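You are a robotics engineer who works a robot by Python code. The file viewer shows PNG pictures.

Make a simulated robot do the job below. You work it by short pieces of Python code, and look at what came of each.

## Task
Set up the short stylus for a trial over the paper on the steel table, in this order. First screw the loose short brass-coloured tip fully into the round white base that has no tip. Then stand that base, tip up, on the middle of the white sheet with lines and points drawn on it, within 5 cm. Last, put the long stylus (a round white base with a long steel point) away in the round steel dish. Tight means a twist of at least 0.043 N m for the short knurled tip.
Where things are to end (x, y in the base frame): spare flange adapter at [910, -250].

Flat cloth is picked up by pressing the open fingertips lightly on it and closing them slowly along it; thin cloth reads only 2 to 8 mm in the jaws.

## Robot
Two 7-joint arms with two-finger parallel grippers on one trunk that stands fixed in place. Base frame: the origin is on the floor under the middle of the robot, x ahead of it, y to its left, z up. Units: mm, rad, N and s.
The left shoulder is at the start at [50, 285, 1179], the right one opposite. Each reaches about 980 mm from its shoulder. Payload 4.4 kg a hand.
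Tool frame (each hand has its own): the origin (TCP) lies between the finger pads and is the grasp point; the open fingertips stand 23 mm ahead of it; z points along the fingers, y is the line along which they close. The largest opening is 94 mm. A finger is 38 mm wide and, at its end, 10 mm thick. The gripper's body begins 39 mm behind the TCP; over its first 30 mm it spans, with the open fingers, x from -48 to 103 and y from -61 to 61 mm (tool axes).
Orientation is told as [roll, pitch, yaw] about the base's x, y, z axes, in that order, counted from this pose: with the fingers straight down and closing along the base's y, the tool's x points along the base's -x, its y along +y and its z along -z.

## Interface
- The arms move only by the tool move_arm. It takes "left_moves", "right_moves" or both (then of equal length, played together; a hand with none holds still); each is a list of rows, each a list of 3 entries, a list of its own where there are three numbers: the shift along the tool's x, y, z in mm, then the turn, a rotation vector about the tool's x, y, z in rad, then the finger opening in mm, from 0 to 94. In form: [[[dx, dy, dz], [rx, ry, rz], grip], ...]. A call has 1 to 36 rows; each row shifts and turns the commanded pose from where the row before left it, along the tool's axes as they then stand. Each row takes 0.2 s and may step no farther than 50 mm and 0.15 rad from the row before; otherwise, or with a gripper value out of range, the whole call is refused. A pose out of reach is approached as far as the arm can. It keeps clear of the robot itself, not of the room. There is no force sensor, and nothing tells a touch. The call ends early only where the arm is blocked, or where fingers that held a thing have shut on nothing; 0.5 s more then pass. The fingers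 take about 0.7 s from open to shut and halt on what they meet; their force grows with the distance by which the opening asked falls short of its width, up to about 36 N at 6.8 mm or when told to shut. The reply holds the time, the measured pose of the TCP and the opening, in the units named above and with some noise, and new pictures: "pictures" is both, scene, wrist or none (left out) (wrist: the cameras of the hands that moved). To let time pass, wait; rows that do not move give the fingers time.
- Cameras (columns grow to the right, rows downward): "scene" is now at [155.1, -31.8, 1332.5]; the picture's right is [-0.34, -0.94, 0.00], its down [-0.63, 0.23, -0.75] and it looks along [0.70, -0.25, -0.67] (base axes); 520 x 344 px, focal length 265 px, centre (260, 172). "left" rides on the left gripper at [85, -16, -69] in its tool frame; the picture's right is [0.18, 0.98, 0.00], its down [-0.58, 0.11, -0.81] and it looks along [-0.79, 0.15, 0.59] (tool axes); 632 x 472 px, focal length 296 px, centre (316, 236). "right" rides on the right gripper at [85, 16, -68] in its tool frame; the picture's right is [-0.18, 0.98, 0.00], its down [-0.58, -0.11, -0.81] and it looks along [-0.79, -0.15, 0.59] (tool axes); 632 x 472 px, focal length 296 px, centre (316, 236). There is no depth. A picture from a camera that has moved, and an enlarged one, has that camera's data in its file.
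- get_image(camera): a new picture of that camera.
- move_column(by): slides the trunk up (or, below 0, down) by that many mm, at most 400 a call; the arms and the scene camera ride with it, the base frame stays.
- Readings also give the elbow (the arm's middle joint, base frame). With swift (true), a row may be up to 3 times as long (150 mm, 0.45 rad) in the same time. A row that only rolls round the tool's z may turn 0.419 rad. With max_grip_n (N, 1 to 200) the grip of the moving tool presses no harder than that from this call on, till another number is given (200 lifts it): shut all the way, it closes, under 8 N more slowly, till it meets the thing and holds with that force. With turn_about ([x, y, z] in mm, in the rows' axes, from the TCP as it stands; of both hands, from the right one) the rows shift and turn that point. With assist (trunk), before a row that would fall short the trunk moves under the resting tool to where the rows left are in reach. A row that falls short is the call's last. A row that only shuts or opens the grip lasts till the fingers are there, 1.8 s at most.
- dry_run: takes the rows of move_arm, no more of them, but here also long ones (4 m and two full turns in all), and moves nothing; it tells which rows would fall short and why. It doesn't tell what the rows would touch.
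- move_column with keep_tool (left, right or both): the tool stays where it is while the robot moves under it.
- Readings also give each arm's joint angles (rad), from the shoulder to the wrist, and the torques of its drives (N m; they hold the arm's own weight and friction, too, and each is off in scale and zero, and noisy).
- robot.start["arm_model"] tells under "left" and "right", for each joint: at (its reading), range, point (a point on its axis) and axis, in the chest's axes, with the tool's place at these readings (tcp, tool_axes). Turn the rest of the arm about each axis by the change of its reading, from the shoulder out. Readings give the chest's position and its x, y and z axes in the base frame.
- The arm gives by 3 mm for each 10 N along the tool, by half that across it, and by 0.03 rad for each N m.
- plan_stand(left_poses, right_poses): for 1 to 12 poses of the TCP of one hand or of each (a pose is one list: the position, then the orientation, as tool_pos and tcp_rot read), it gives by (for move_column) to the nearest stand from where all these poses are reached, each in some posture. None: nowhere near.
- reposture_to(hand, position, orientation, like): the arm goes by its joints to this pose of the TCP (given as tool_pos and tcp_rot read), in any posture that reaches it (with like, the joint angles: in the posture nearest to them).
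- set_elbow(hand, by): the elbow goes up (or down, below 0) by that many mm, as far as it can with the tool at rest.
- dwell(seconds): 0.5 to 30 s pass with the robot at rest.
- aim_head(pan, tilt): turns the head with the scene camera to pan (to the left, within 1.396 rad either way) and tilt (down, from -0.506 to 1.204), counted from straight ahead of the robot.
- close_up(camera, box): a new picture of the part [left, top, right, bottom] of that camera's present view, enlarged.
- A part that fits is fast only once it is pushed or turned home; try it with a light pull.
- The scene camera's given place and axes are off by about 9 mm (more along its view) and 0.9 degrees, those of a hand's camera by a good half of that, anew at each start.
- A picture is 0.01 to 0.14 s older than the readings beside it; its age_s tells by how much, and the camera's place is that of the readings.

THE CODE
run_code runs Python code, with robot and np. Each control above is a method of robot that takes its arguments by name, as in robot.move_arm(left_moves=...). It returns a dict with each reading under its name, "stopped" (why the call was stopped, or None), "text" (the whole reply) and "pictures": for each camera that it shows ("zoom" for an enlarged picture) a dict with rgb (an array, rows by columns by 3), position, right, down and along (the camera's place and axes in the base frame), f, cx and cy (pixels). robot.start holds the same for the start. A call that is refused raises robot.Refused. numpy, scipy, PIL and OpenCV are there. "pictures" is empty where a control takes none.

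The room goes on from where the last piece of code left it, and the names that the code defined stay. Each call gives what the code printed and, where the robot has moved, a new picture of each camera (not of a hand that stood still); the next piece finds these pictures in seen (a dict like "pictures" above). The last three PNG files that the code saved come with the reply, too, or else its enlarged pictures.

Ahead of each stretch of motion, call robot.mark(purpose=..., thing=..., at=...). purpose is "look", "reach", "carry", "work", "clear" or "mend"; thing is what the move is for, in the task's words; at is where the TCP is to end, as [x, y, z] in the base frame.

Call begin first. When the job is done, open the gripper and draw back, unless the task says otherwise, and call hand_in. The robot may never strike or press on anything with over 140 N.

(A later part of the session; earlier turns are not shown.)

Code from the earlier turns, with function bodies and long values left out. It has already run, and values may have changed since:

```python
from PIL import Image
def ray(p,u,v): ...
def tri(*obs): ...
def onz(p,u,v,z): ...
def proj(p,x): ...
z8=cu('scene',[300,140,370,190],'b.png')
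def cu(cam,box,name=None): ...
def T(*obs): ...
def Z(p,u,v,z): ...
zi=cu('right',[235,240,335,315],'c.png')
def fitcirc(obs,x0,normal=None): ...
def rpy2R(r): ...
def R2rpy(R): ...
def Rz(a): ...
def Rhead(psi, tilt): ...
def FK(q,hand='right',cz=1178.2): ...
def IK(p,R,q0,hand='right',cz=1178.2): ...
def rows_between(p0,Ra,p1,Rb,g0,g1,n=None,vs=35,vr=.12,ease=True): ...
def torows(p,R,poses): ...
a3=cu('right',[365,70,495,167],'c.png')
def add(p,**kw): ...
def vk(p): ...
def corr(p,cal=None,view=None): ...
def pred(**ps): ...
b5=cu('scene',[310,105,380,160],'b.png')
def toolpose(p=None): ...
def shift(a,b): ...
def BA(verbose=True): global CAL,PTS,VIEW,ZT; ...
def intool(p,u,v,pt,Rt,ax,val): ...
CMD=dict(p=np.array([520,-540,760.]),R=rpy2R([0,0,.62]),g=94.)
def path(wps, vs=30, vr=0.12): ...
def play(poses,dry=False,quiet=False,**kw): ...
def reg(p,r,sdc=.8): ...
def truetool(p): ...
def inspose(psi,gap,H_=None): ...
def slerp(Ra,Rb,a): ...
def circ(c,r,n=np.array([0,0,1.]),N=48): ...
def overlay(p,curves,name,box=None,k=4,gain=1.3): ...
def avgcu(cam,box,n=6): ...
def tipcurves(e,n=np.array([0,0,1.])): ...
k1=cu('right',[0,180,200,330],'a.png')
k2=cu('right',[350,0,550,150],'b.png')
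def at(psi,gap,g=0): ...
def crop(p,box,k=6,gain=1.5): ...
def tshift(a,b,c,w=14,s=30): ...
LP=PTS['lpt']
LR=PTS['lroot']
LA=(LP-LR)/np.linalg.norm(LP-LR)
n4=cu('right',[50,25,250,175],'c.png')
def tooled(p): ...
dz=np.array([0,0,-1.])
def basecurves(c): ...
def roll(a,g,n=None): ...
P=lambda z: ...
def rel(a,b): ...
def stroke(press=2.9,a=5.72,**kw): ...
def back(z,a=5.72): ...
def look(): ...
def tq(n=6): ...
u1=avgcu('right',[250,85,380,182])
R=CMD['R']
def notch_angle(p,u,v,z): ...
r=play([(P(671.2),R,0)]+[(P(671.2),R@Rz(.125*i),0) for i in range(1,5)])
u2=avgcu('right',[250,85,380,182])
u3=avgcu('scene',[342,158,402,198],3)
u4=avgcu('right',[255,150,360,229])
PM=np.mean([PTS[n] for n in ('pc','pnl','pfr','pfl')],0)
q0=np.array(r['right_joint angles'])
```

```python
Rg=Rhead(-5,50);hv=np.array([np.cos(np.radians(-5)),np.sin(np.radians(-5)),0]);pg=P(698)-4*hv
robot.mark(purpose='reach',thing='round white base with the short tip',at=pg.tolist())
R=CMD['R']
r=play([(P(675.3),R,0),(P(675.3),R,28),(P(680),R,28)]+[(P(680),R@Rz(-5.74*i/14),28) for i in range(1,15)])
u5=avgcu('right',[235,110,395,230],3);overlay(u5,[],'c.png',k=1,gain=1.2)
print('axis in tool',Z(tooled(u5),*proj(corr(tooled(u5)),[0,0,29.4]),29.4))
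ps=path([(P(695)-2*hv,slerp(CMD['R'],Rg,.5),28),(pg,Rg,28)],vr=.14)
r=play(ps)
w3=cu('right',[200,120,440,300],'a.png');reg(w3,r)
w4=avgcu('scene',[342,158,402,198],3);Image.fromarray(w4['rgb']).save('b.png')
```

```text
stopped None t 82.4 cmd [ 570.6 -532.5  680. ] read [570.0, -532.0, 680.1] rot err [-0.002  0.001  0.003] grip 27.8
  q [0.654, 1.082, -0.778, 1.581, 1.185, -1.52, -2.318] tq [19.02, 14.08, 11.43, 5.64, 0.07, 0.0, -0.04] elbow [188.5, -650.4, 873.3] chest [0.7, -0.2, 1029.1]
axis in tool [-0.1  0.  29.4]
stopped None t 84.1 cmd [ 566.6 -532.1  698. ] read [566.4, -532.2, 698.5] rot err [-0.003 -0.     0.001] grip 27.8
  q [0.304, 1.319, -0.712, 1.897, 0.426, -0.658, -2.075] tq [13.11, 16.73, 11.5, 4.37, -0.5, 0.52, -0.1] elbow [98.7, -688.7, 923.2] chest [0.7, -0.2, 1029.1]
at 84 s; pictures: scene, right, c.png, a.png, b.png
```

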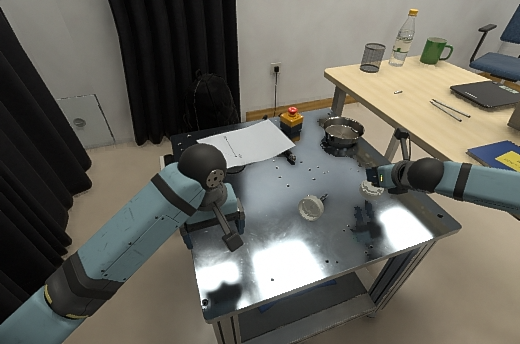

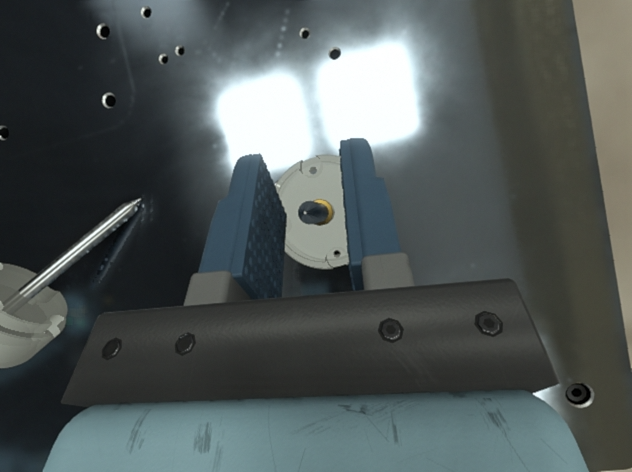

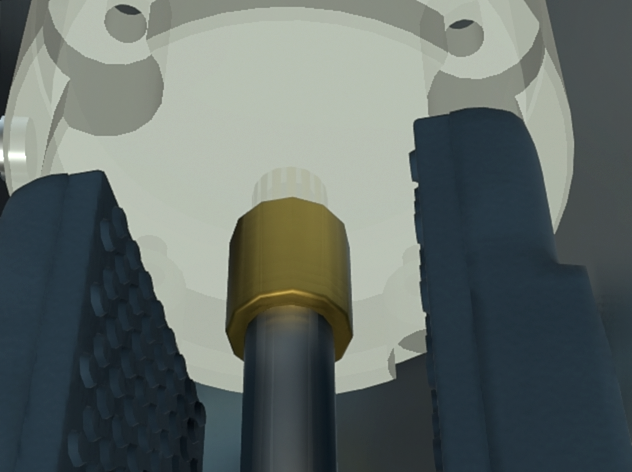

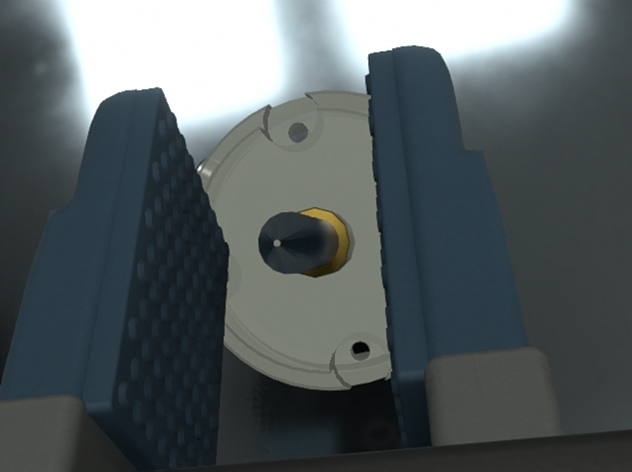

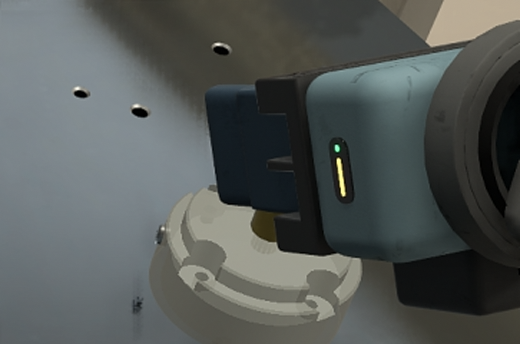

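```python
w5=cu('right',[0,180,260,375]);
r=play([(pg,Rg,0)],max_grip_n=30)
robot.mark(purpose='carry',thing='round white base with the short tip',at=[909,-252,699])
r=play([(pg+[0,0,d],Rg,0) for d in (4,14,30)])
w6=cu('right',[200,120,440,300],'a.png');print(tshift(w3,w6,(298,132)),tshift(w3,w6,(360,350)))
w7=avgcu('scene',[342,150,402,190],3);Image.fromarray(w7['rgb']).save('b.png')
Rpl=Rhead(0,50);ppl=np.array([913-4,-252,698.])
ps=path([(pg+[40,25,62],Rg,0),(ppl+[-50,-40,60],Rpl,0,42),(ppl+[0,0,22],Rpl,0,22)])
play(ps+[(ppl,Rpl,0)],dry=True);print([p.round() for p,_,_ in ps])
```

```text
stopped None t 85.2 cmd [ 566.6 -532.1  698. ] read [566.4, -532.2, 698.6] rot err [-0.001 -0.001  0.001] grip 7.8
  q [0.302, 1.319, -0.712, 1.897, 0.426, -0.656, -2.075] tq [12.54, 17.06, 10.92, 4.5, -0.57, 0.55, -0.11] elbow [98.7, -688.7, 923.2] chest [0.7, -0.2, 1029.1]
stopped None t 86.2 cmd [ 566.6 -532.1  728. ] read [564.4, -531.3, 728.0] rot err [-0.001  0.001  0.001] grip 7.8
  q [0.335, 1.361, -0.705, 1.936, 0.492, -0.682, -2.098] tq [13.42, 16.94, 11.54, 3.88, -0.45, 0.53, -0.2] elbow [96.4, -694.2, 937.3] chest [0.7, -0.1, 1029.1]
Traceback (most recent call last):
  File "code49", line 5, in <module>
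    w6=cu('right',[200,120,440,300],'a.png');print(tshift(w3,w6,(298,132)),tshift(w3,w6,(360,350)))
                                                                           ~~~~~~^^^^^^^^^^^^^^^^^
  File "code31", line 12, in tshift
    return np.array([x0+i+sub(*m[j,i-1:i+2])-(u-w),y0+j+sub(*m[j-1:j+2,i])-(v-w)]).round(2),round(float(m.max()),2)
                          ~~~^^^^^^^^^^^^^^^
TypeError: tshift.<locals>.<lambda>() missing 3 required positional arguments: 'l', 'c', and 'r'
at 86 s; pictures: scene, right, a.png
```

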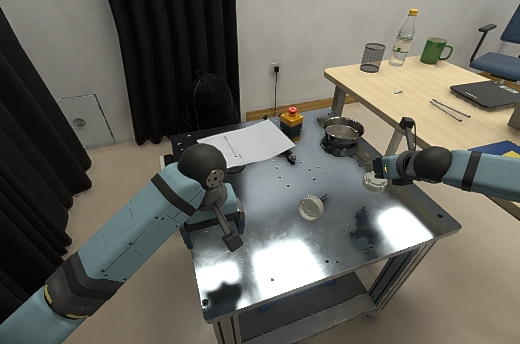

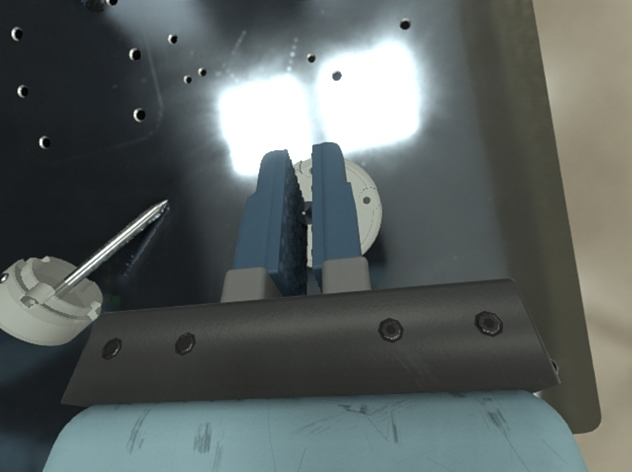

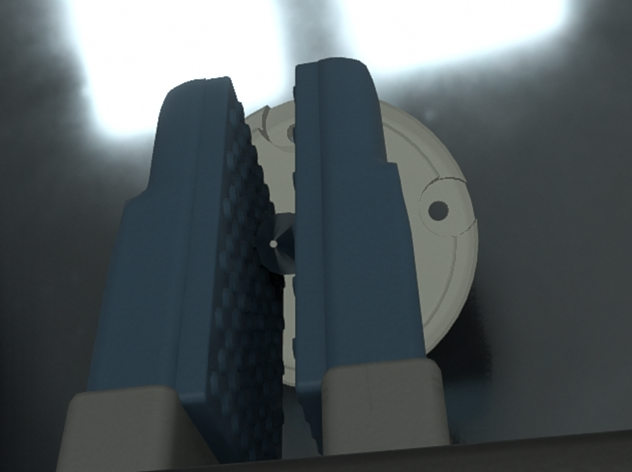

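```python
w8=cu('right',[0,185,220,350],'c.png');w9=cu('right',[0,10,220,175]);reg(w8,r)
Rpl=Rhead(0,50);ppl=np.array([913-4,-252,698.])
ps=path([(pg+[45,30,60],Rg,0),(ppl+[-50,-40,58],Rpl,0,42),(ppl+[0,0,22],Rpl,0,24)])
d=robot.dry_run(right_moves=torows(CMD['p'],CMD['R'],ps+[(ppl,Rpl,0)]))['text'];print(d,[p.round() for p,_,_ in ps])
if 'every row' in d:
    r=play(ps)
    x1=cu('right',[60,60,580,449],'a.png');reg(x1,r);pred(x1=x1)
    x2=avgcu('scene',[200,100,300,166],3);Image.fromarray(x2['rgb']).save('b.png')
```

```text
every row is in reach [array([ 587., -519.,  747.]), array([ 610., -504.,  758.]), array([ 637., -483.,  758.]), array([ 669., -457.,  758.]), array([ 704., -427.,  758.]), array([ 740., -396.,  758.]), array([ 775., -364.,  757.]), array([ 809., -335.,  757.]), array([ 838., -310.,  756.]), array([ 861., -290.,  756.]), array([ 880., -275.,  749.]), array([ 896., -262.,  736.]), array([ 909., -252.,  720.])]
stopped None t 89.3 cmd [ 909. -252.  720.] read [908.4, -249.7, 720.6] rot err [ 0.001  0.003 -0.003] grip 7.8
  q [1.051, 0.284, -0.906, 0.845, 0.452, -0.787, -2.573] tq [33.74, 1.9, 7.2, 10.8, -0.56, 0.76, -0.03] elbow [409.2, -387.6, 837.3] chest [0.7, -0.4, 1028.8]
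x1 [('F', 465, 428), ('G', 464, 371), ('plug', 598, 421), ('P23', 226, 104), ('P24', 259, 291), ('P22', 135, 225), ('pfl', 61, 78), ('pnl', 138, 394)]
at 89 s; pictures: scene, right, c.png, a.png, b.png
```

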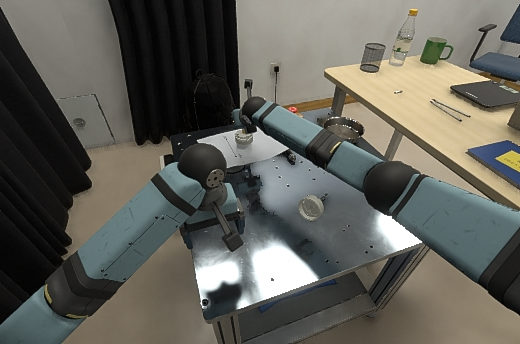

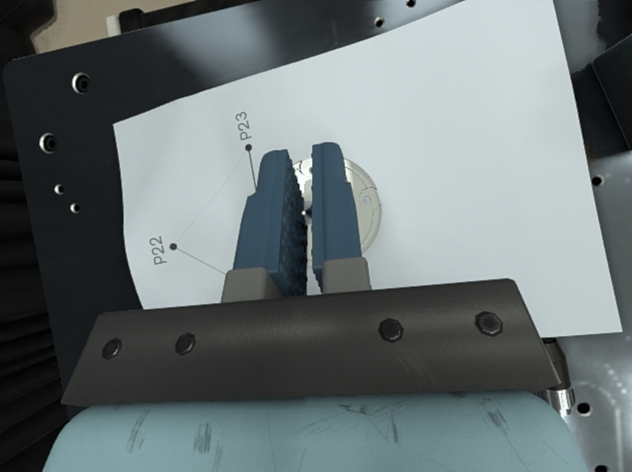

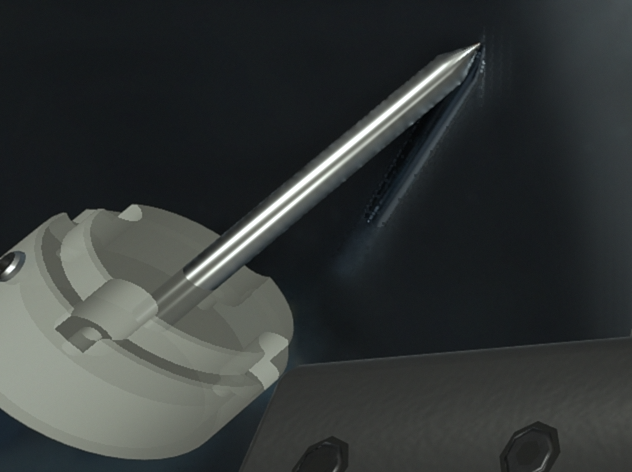

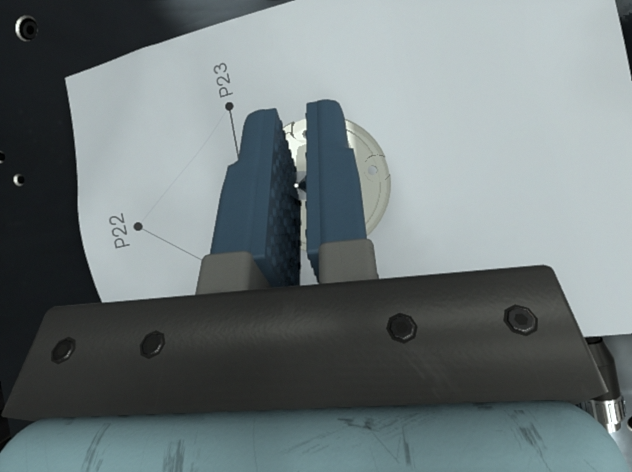

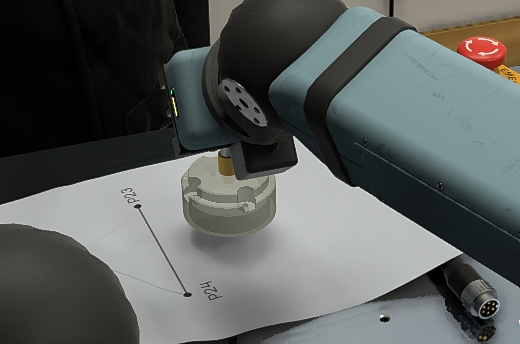

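```python
r=play([(ppl+[0,0,d],Rpl,0) for d in (14,8,4,1.5,0.3)])
x3=avgcu('scene',[215,120,275,160],3);Image.fromarray(x3['rgb']).save('b.png')
c=np.array([913,-252,ZT]);overlay(x3,[(circ(c,31.3,N=70),(255,0,255)),(circ(c+[0,0,31],26.3,N=70),(0,255,0))],'a.png',[130,30,400,290],3,1.1)
```

```text
stopped None t 90.7 cmd [ 909.  -252.   698.3] read [909.7, -250.7, 697.5] rot err [ 0.002  0.002 -0.003] grip 7.8
  q [1.035, 0.271, -0.911, 0.806, 0.442, -0.744, -2.567] tq [32.94, 2.55, 6.72, 10.1, -0.38, 0.69, -0.1] elbow [408.0, -383.0, 830.9] chest [0.7, -0.2, 1028.8]
at 91 s; pictures: scene, right, b.png, a.png
```

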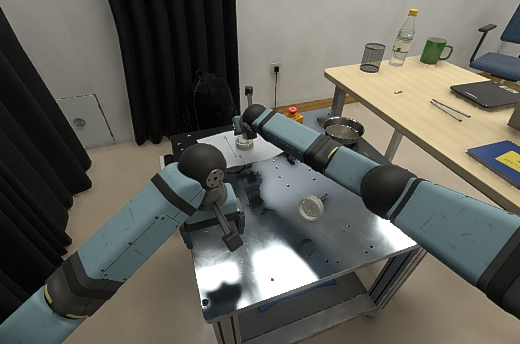

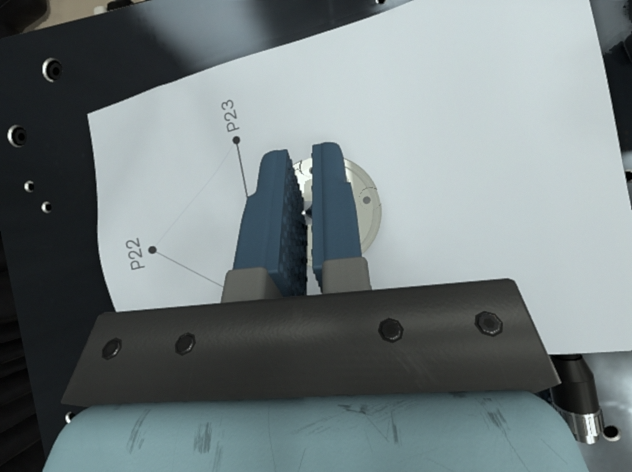

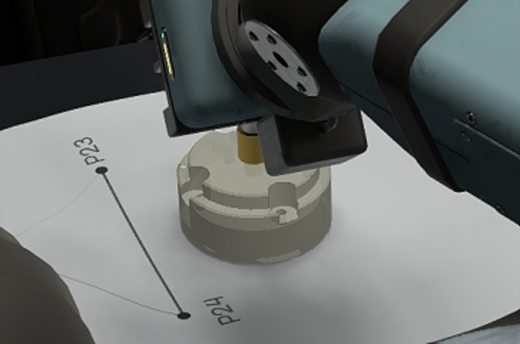

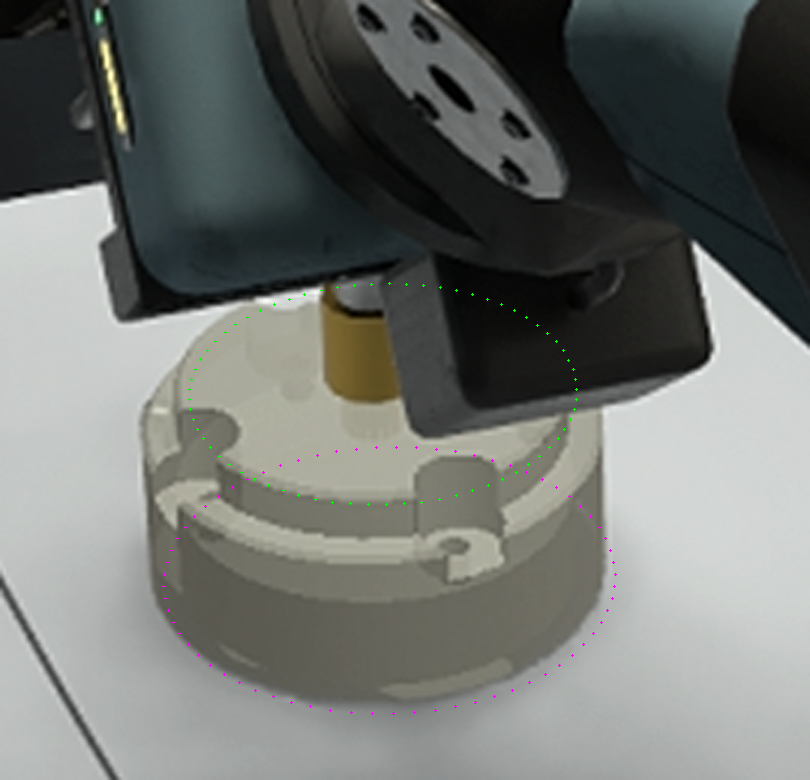

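```python
print('rim',fitcirc([(z8,[(132,115),(230,56),(395,160),(290,217),(175,182),(340,83),(160,72),(360,203)]),(zi,[(114,350),(300,280),(200,295),(420,302),(488,342)]),(n4,[(50,255),(85,190),(275,81),(420,51),(503,100),(150,304),(300,268),(440,188)]),(k2,[(47,50),(240,131),(120,113),(400,108),(560,32)])],[850,-610,660,70]))
print('floor',fitcirc([(z8,[(147,150),(180,115),(230,104),(290,116),(361,185)]),(zi,[(215,351),(275,362),(440,340)]),(n4,[(165,293),(200,245),(280,194),(380,159)]),(k2,[(110,99),(200,53),(330,34),(430,46)])],[850,-610,635,60]))
print('centre',T((z8,254,173),(zi,310,298),(b5,239,184),(k2,279,110)))
print('pin',T((z8,312,135),(b5,297,150),(n4,402,154)),T((z8,353,160),(b5,339,172)))
add(w8,lpt=(481,43),lroot=(197,279));print(T((w8,481,43),(k1,575,142),(a3,47,219)),T((w8,197,279),(k1,128,231),(a3,406,237)))
hd=np.degrees(np.arctan2(LA[1],LA[0]));pit=np.degrees(np.arcsin(-LA[2]))
beta=20;sg=32;dg=15.5
Rlp=Rhead(hd,-(pit+beta));plp=LR+sg*LA-dg*Rlp[:,2]
print(plp,'lowest corner',(plp+Rlp@[19,0,23])[2]-ZT,'axis in tool',Rlp.T@LA)
HAND=[[x,y,23] for x in(-19,19) for y in(-28,28)]+[[x,y,z] for x in (-28,28) for y in(-61,61) for z in(-39,-95)]+[[-48,y,z] for y in(-25,25) for z in(-50,-85)]+[[x,y,z] for x,z in((91,-62),(114,-78),(104,-100)) for y in(-2,34)]
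HAND=np.array(HAND,float)
pre=plp-38*Rlp[:,2]
CMD['g']=30
ps=path([(ppl+[-32,0,34],Rpl,30,20),(np.array([730,-345,750.]),slerp(Rpl,Rlp,.55),30),(pre,Rlp,30)],vr=.14)
play(ps+[(plp,Rlp,30)],dry=True)
q=np.array(r['right_joint angles'])
for p,R,g in ps+[(plp,Rlp,30)]:
    W=p+HAND@R.T;q,e=IK(p,R,q,cz=1029);print(p.round(),'low',W[W[:,2].argmin()].round(),'cam',W[-3].round(),q.round(2),FK(q,cz=1029)[2][3].round())
```

```text
rim (array([ 850.14, -610.69,  660.61,   75.64]), np.float64(5.0))
floor (array([ 849.29, -610.57,  631.99,   63.26]), np.float64(2.1))
centre (array([ 846.3, -609.3,  633.5]), [0.6, 0.9, 1.0, 1.1])
pin (array([ 859.3, -656.1,  639.7]), [0.7, 0.4, 0.3]) (array([ 835. , -670.2,  635.7]), [0.4, 0.4])
(array([ 606.3, -409.8,  621.8]), [0.3, 0.3, 0.4]) (array([ 560. , -337. ,  649.2]), [0.7, 0.6, 0.3])
[ 581.896 -370.344  651.187] lowest corner 1.7820412704191995 axis in tool [ 0.94   0.    -0.342]
16 every row is in reach
[ 896. -252.  716.] low [ 902. -224.  687.] cam [ 910. -286.  854.] [ 1.04  0.33 -0.96  0.92  0.46 -0.8  -2.52] [ 403. -406.  834.]
[ 882. -252.  730.] low [ 888. -224.  700.] cam [ 896. -286.  867.] [ 1.04  0.38 -1.    1.02  0.47 -0.85 -2.46] [ 397. -426.  837.]
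[ 866. -254.  735.] low [ 868. -281.  704.] cam [ 888. -294.  870.] [ 1.05  0.42 -1.01  1.09  0.54 -0.94 -2.41] [ 394. -439.  843.]
[ 847. -262.  739.] low [ 844. -288.  707.] cam [ 881. -312.  868.] [ 1.06  0.45 -1.02  1.14  0.64 -1.05 -2.37] [ 392. -452.  849.]
[ 827. -276.  743.] low [ 818. -299.  710.] cam [ 871. -336.  864.] [ 1.06  0.49 -1.01  1.18  0.74 -1.16 -2.32] [ 386. -468.  854.]
[ 805. -293.  746.] low [ 792. -313.  713.] cam [ 858. -363.  858.] [ 1.06  0.54 -1.    1.22  0.85 -1.25 -2.28] [ 379. -485.  859.]
[ 782. -311.  748.] low [ 764. -328.  715.] cam [ 842. -391.  849.] [ 1.06  0.59 -1.    1.25  0.96 -1.34 -2.23] [ 370. -503.  864.]
[ 759. -328.  749.] low [ 737. -342.  718.] cam [ 824. -417.  839.] [ 1.06  0.63 -0.99  1.28  1.07 -1.41 -2.18] [ 360. -520.  869.]
[ 737. -342.  750.] low [ 710. -352.  721.] cam [ 805. -440.  827.] [ 1.06  0.68 -0.99  1.3   1.18 -1.47 -2.12] [ 350. -535.  873.]
[ 714. -352.  749.] low [ 715. -381.  719.] cam [ 784. -459.  811.] [ 1.05  0.72 -1.    1.32  1.29 -1.53 -2.06] [ 340. -548.  876.]
[ 691. -361.  742.] low [ 687. -388.  711.] cam [ 760. -476.  791.] [ 1.04  0.76 -1.01  1.33  1.4  -1.56 -1.99] [ 329. -560.  877.]
[ 668. -369.  731.] low [ 659. -394.  699.] cam [ 733. -491.  765.] [ 1.02  0.79 -1.02  1.34  1.51 -1.58 -1.94] [ 316. -572.  876.]
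[ 644. -377.  716.] low [ 630. -399.  685.] cam [ 705. -504.  736.] [ 0.99  0.83 -1.04  1.35  1.62 -1.59 -1.88] [ 303. -583.  874.]
[ 619. -384.  700.] low [ 601. -403.  668.] cam [ 674. -515.  705.] [ 0.95  0.87 -1.05  1.35  1.73 -1.59 -1.84] [ 288. -593.  871.]
[ 594. -390.  681.] low [ 619. -376.  651.] cam [ 640. -524.  673.] [ 0.9   0.9  -1.06  1.36  1.83 -1.59 -1.8 ] [ 273. -602.  866.]
[ 582. -370.  651.] low [ 606. -356.  621.] cam [ 628. -505.  643.] [ 0.87  0.89 -1.09  1.38  1.82 -1.52 -1.79] [ 270. -598.  855.]
at 91 s; pictures: scene
```

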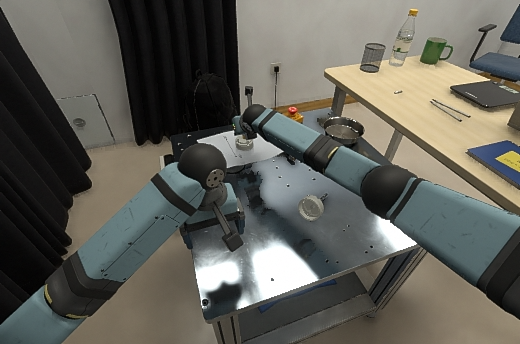

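```python
robot.mark(purpose='clear',thing='round white base with the short tip',at=(ppl+[-32,0,34]).tolist())
r=play([(ppl,Rpl,30)])
y0=cu('right',[200,120,440,300]);print('short stylus point',Z(y0,*(np.array([276,243])+tshift(w3,y0,(276,243),w=12,s=20)[0]),705.5))
robot.mark(purpose='reach',thing='long stylus',at=plp.tolist())
r=play(ps)
y1=cu('right',[150,60,470,299],'a.png');reg(y1,r);pred(y1=y1)
y2=avgcu('scene',[280,170,370,230],3);Image.fromarray(y2['rgb']).save('b.png')
y3=avgcu('scene',[195,105,305,178],3);Image.fromarray(y3['rgb']).save('c.png')
```

```text
stopped None t 91.2 cmd [ 909. -252.  698.] read [909.7, -250.7, 697.5] rot err [ 0.001  0.001 -0.004] grip 29.6
  q [1.035, 0.271, -0.911, 0.806, 0.442, -0.744, -2.567] tq [33.61, 2.03, 6.71, 9.95, -0.37, 0.71, -0.05] elbow [408.0, -383.0, 830.9] chest [0.7, -0.2, 1028.7]
short stylus point [ 914.  -251.3  705.5]
stopped None t 94.7 cmd [ 594.4 -389.9  681.3] read [595.4, -390.7, 682.1] rot err [-0.001 -0.    -0.005] grip 29.6
  q [0.668, 0.75, -0.609, 1.356, 1.564, -1.813, -1.765] tq [23.54, 10.04, 9.22, 8.39, 0.69, -0.31, -0.08] elbow [258.6, -562.6, 793.4] chest [-0.3, -0.0, 1029.3]
y1 [('k1', 408, 227), ('lroot', 336, 210)]
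at 95 s; pictures: scene, right, a.png, b.png, c.png
```

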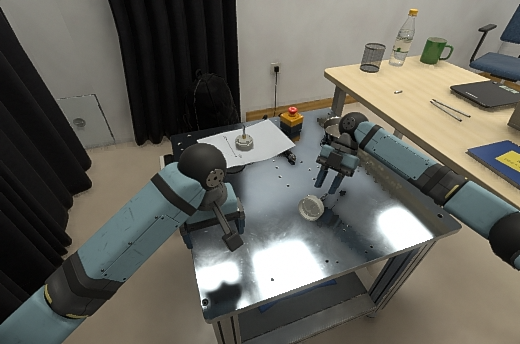

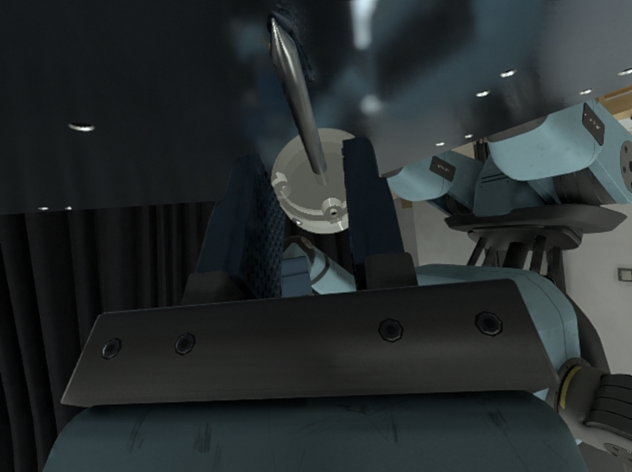

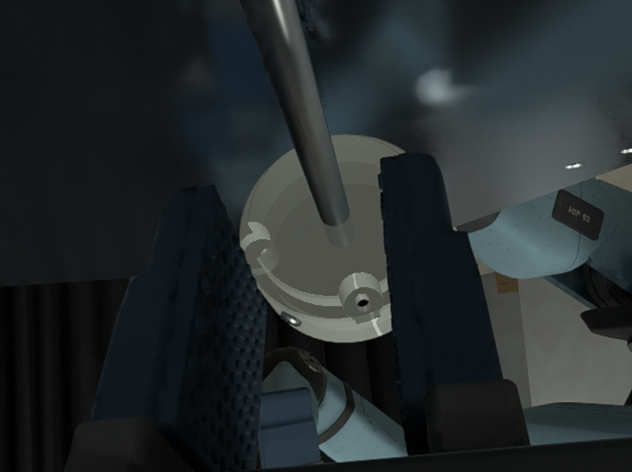

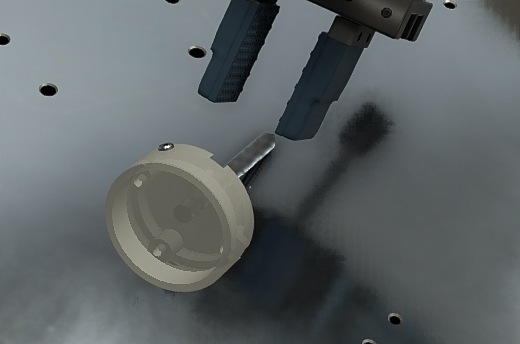

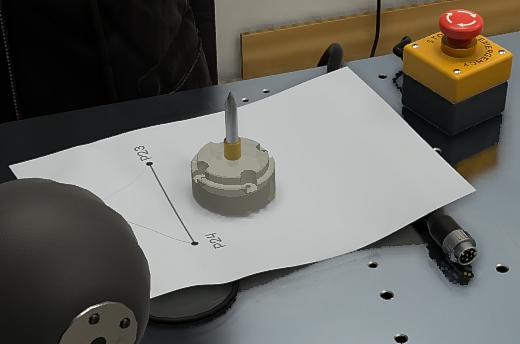

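```python
fr=seen['right'];fr['cam']='right';print('point px',proj(corr(fr),LP),Z(fr,272,15,LP[2]))
sg=31;plp=LR+sg*LA-dg*Rlp[:,2]
r=play([(plp-d*Rlp[:,2],Rlp,24) for d in (28,16,7,2,0)]+[(plp,Rlp,24),(plp,Rlp,0)],max_grip_n=36)
z1_=cu('right',[170,60,470,285],'a.png');reg(z1_,r)
z2_=avgcu('scene',[280,170,370,230],3);Image.fromarray(z2_['rgb']).save('b.png')
DC=np.array([848,-610.3,632.3]);Rd=Rhead(-35,90-beta)
BOT=Rlp.T@(LR-31*LA-plp)   # middle of the base's underside, tool frame
pd=DC+[-2,3,0]-Rd@BOT;print(BOT,pd,Rd@Rlp.T@LA)
ps=path([(plp+[0,0,45],slerp(Rlp,Rd,.06),0,16),(np.array([700,-480,755.]),slerp(Rlp,Rd,.62),0),(pd+[-6,4,48],Rd,0),(pd+[0,0,22],Rd,0,13)],vr=.14)
play(ps+[(pd,Rd,0)],dry=True)
STY=np.array([Rlp.T@(x-plp) for x in circ(LR-31*LA,32,LA,16)+circ(LR-8*LA,32,LA,16)+[LP]])
for p,R,g in ps+[(pd,Rd,0)]:
    W=p+HAND@R.T;Y=p+STY@R.T;print(p.round(),'hand low',W[W[:,2].argmin()].round(),'hand right',W[W[:,1].argmin()].round(),'stylus low',Y[Y[:,2].argmin()].round(),'point',Y[-1].round())
```

```text
point px [271.207  15.201] [ 606.5 -409.3  621.2]
stopped None t 96.6 cmd [ 581.4 -369.5  651.5] read [581.3, -369.4, 652.5] rot err [-0.002  0.003 -0.003] grip 7.7
  q [0.618, 0.733, -0.621, 1.384, 1.539, -1.761, -1.756] tq [22.85, 9.62, 9.11, 8.76, 0.88, -0.25, -0.11] elbow [248.3, -558.5, 777.9] chest [-0.3, -0.2, 1029.2]
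[-58.261   0.     36.705] [ 834.069 -598.946  699.601] [ 0. -0.  1.]
20 every row is in reach
[ 581. -370.  669.] hand low [ 559. -386.  639.] hand right [ 631. -508.  690.] stylus low [ 555. -321.  636.] point [ 608. -410.  640.]
[ 581. -370.  685.] hand low [ 560. -387.  655.] hand right [ 631. -507.  711.] stylus low [ 556. -322.  650.] point [ 609. -411.  658.]
[ 581. -370.  697.] hand low [ 561. -389.  667.] hand right [ 631. -506.  729.] stylus low [ 557. -323.  660.] point [ 610. -411.  673.]
[ 585. -373.  708.] hand low [ 568. -395.  678.] hand right [ 633. -504.  757.] stylus low [ 563. -331.  664.] point [ 616. -416.  690.]
[ 594. -382.  718.] hand low [ 580. -407.  689.] hand right [ 643. -509.  760.] stylus low [ 563. -326.  667.] point [ 628. -426.  708.]
[ 608. -395.  728.] hand low [ 597. -423.  701.] hand right [ 654. -516.  787.] stylus low [ 570. -353.  669.] point [ 643. -438.  725.]
[ 625. -410.  737.] hand low [ 617. -441.  712.] hand right [ 667. -524.  811.] stylus low [ 592. -375.  671.] point [ 661. -454.  742.]
[ 644. -428.  745.] hand low [ 614. -433.  717.] hand right [ 681. -534.  833.] stylus low [ 617. -400.  673.] point [ 680. -470.  756.]
[ 664. -447.  750.] hand low [ 637. -455.  721.] hand right [ 694. -543.  851.] stylus low [ 643. -426.  674.] point [ 699. -486.  769.]
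[ 684. -465.  754.] hand low [ 660. -477.  723.] hand right [ 706. -550.  866.] stylus low [ 670. -453.  675.] point [ 718. -502.  780.]
[ 702. -482.  755.] hand low [ 682. -497.  723.] hand right [ 715. -556.  876.] stylus low [ 696. -478.  674.] point [ 734. -516.  787.]
[ 725. -502.  755.] hand low [ 707. -521.  723.] hand right [ 728. -565.  882.] stylus low [ 724. -505.  673.] point [ 754. -532.  792.]
[ 751. -526.  754.] hand low [ 736. -548.  722.] hand right [ 745. -578.  887.] stylus low [ 758. -536.  673.] point [ 777. -552.  796.]
[ 778. -551.  753.] hand low [ 766. -575.  722.] hand right [ 729. -593.  796.] stylus low [ 791. -567.  674.] point [ 801. -573.  799.]
[ 802. -573.  752.] hand low [ 793. -600.  722.] hand right [ 809. -613.  754.] stylus low [ 822. -595.  676.] point [ 822. -590.  801.]
[ 820. -589.  750.] hand low [ 814. -618.  722.] hand right [ 827. -628.  756.] stylus low [ 847. -617.  678.] point [ 836. -601.  802.]
[ 829. -595.  747.] hand low [ 791. -539.  719.] hand right [ 836. -634.  757.] stylus low [ 809. -609.  680.] point [ 841. -604.  801.]
[ 832. -598.  737.] hand low [ 795. -541.  709.] hand right [ 839. -637.  747.] stylus low [ 813. -611.  670.] point [ 844. -606.  791.]
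[ 834. -599.  722.] hand low [ 796. -542.  694.] hand right [ 841. -638.  732.] stylus low [ 814. -612.  654.] point [ 846. -607.  776.]
[ 834. -599.  700.] hand low [ 796. -542.  672.] hand right [ 841. -638.  710.] stylus low [ 814. -612.  632.] point [ 846. -607.  754.]
at 97 s; pictures: scene, right, a.png, b.png
```

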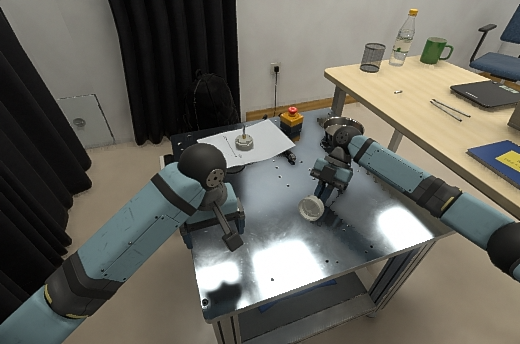

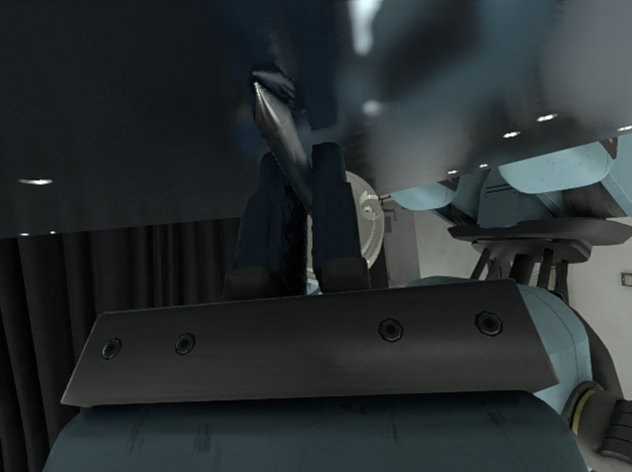

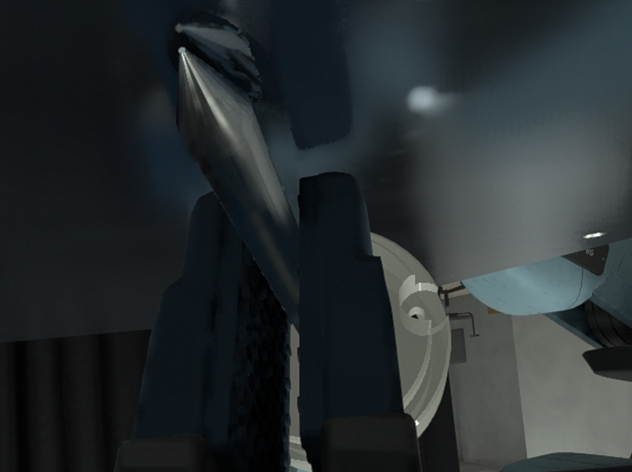

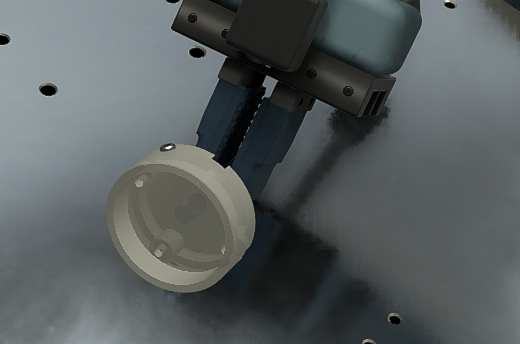

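```python
robot.mark(purpose='carry',thing='long stylus',at=pd.tolist())
ps=path([(plp+[0,0,45],slerp(Rlp,Rd,.06),0,14),(np.array([700,-480,765.]),slerp(Rlp,Rd,.62),0),(pd+[-6,4,56],Rd,0),(pd+[0,0,20],Rd,0,13)],vr=.13)
r=play(ps)
z3_=cu('right',[170,60,470,285],'a.png');reg(z3_,r)
z4_=avgcu('scene',[300,85,400,165],3);Image.fromarray(z4_['rgb']).save('b.png')
```

```text
stopped None t 101.0 cmd [ 834.1 -598.9  719.6] read [835.1, -598.4, 717.8] rot err [ 0.005  0.005 -0.001] grip 7.7
  q [0.913, 0.716, -0.932, 0.979, -0.117, -0.761, -1.751] tq [29.22, 9.54, 9.23, 7.52, -0.91, 0.1, -0.08] elbow [315.4, -548.3, 837.8] chest [-0.1, -0.3, 1029.2]
at 101 s; pictures: scene, right, a.png, b.png
```

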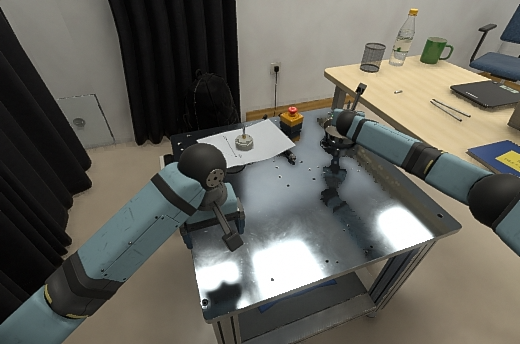

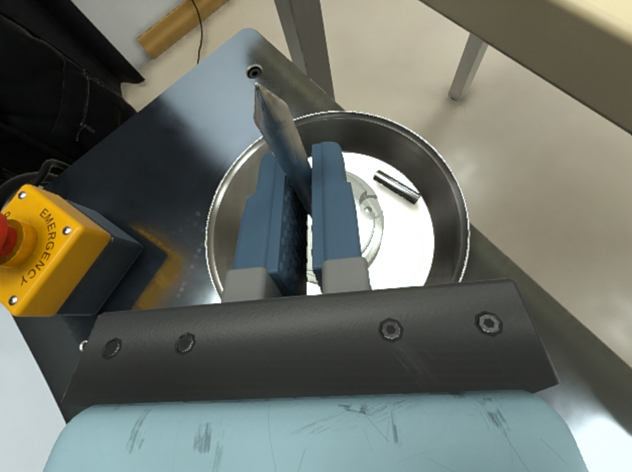

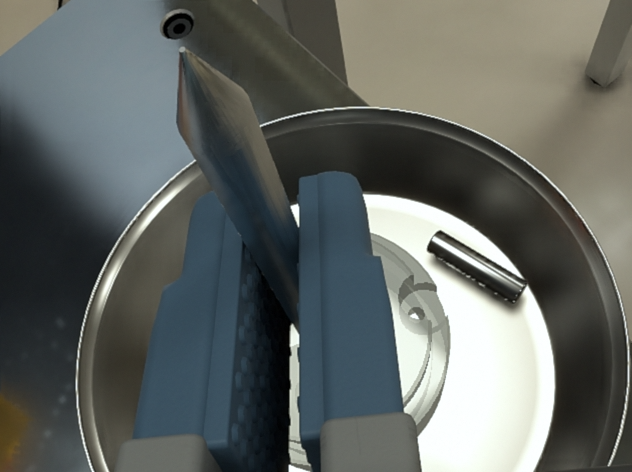

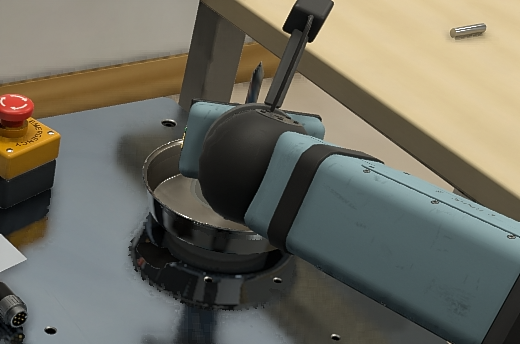

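```python
print('rim',fitcirc([(z3_,[(76,370),(110,255),(190,164),(350,106),(500,145),(600,245),(82,440)]),(n4,[(50,255),(85,190),(275,81),(420,51),(503,100)])],[850,-610,660,70]))
print('floor',fitcirc([(z3_,[(370,193),(450,213),(520,275),(555,380),(540,455)]),(n4,[(165,293),(200,245),(280,194),(380,159)]),(k2,[(110,99),(200,53),(330,34),(430,46)])],[850,-610,635,60]))
r=play([(pd+[0,0,d],Rd,0) for d in (13,7,3,1,0)])
```

```text
rim (array([ 847.79, -610.73,  662.29,   74.44]), np.float64(2.5))
floor (array([ 849.2 , -610.41,  631.75,   63.65]), np.float64(2.3))
stopped None t 102.2 cmd [ 834.1 -598.9  699.6] read [834.7, -598.6, 702.0] rot err [ 0.004  0.003 -0.001] grip 7.7
  q [0.901, 0.696, -0.934, 0.942, -0.148, -0.735, -1.721] tq [23.98, 7.45, 6.62, 5.34, -0.14, 0.13, -0.02] elbow [317.8, -542.6, 832.9] chest [-0.8, 0.1, 1029.4]
at 102 s; pictures: scene, right
```

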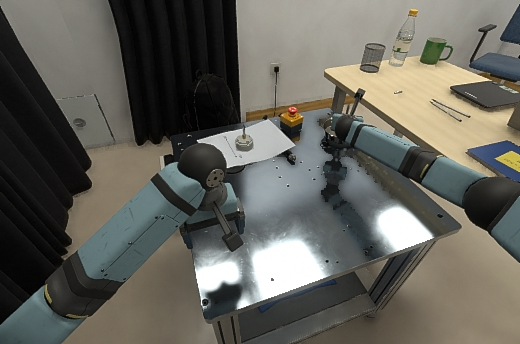

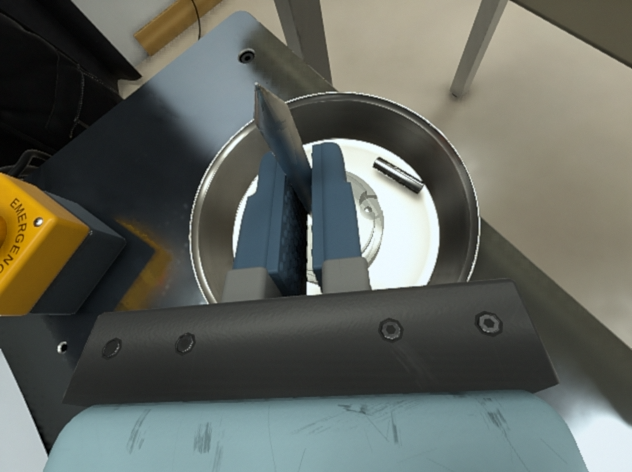

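```python
pe=pd-125*Rd[:,2]+[0,0,45]
robot.mark(purpose='clear',thing='long stylus',at=pe.tolist())
r=play([(pd+[0,0,1],Rd,0),(pd+[0,0,1],Rd,50)])
r=play(path([(pd-50*Rd[:,2]+[0,0,10],Rd,94,18),(pe,Rd,94)]))
F1=cu('right',[170,0,470,225],'a.png')
F2=avgcu('scene',[300,85,400,165],3);Image.fromarray(F2['rgb']).save('b.png')
F3=avgcu('scene',[195,105,305,178],3);Image.fromarray(F3['rgb']).save('c.png')
print('short stylus',Z(F3,231,92,705.7),tshift(y3,F3,(233,175),w=30,s=15),'paper middle',PM)
```

```text
stopped None t 103.1 cmd [ 834.1 -598.9  700.6] read [834.1, -598.2, 699.6] rot err [ 0.004  0.006 -0.004] grip 50.3
  q [0.899, 0.696, -0.934, 0.942, -0.148, -0.735, -1.721] tq [27.87, 9.37, 8.46, 6.76, -0.94, 0.14, -0.04] elbow [321.3, -539.3, 831.3] chest [-0.3, -0.2, 1029.2]
stopped None t 105.1 cmd [ 737.8 -531.6  787.4] read [738.4, -532.6, 788.2] rot err [ 0.005  0.006 -0.004] grip 93.6
  q [0.796, 0.92, -0.894, 1.548, -0.038, -1.119, -1.758] tq [23.91, 10.06, 11.17, 6.01, -1.01, 0.16, -0.16] elbow [246.9, -613.3, 852.3] chest [-0.3, -0.2, 1029.2]
short stylus [ 915.7 -251.8  705.7] (array([-0.06, -0.11]), 0.96) paper middle [ 915.866 -253.261  630.973]
at 105 s; pictures: scene, right, a.png, b.png, c.png
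```

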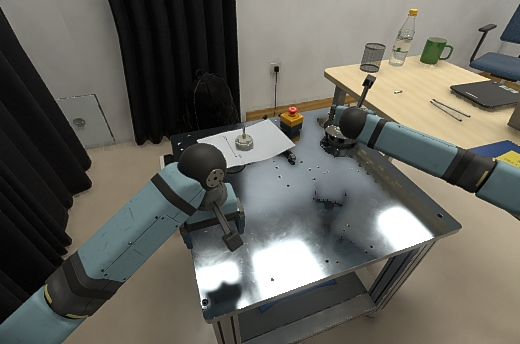

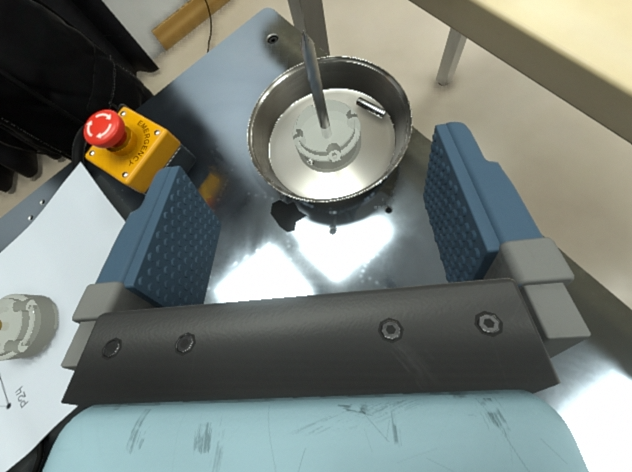

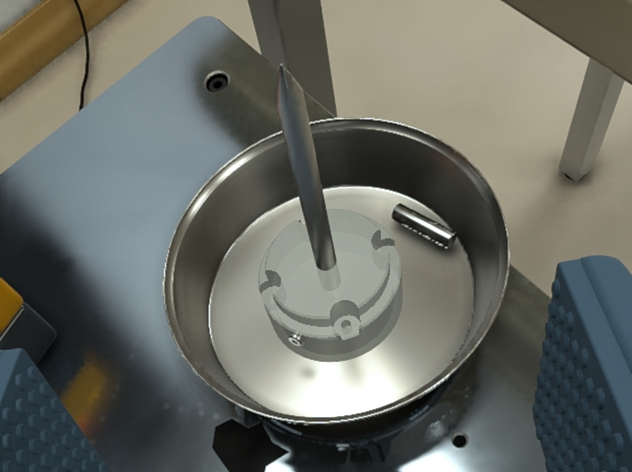

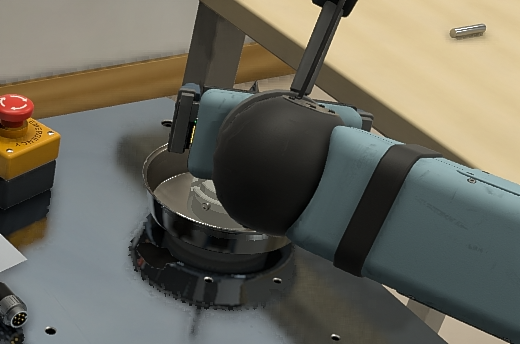

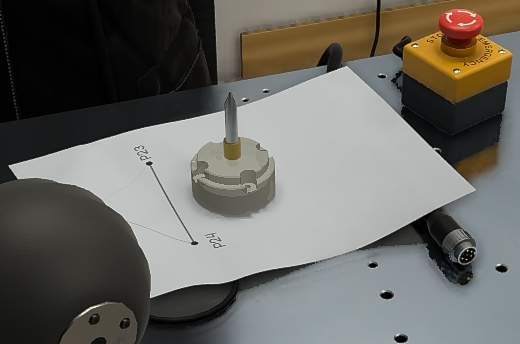

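Request:
hand_in()

```text
Handed in.
```

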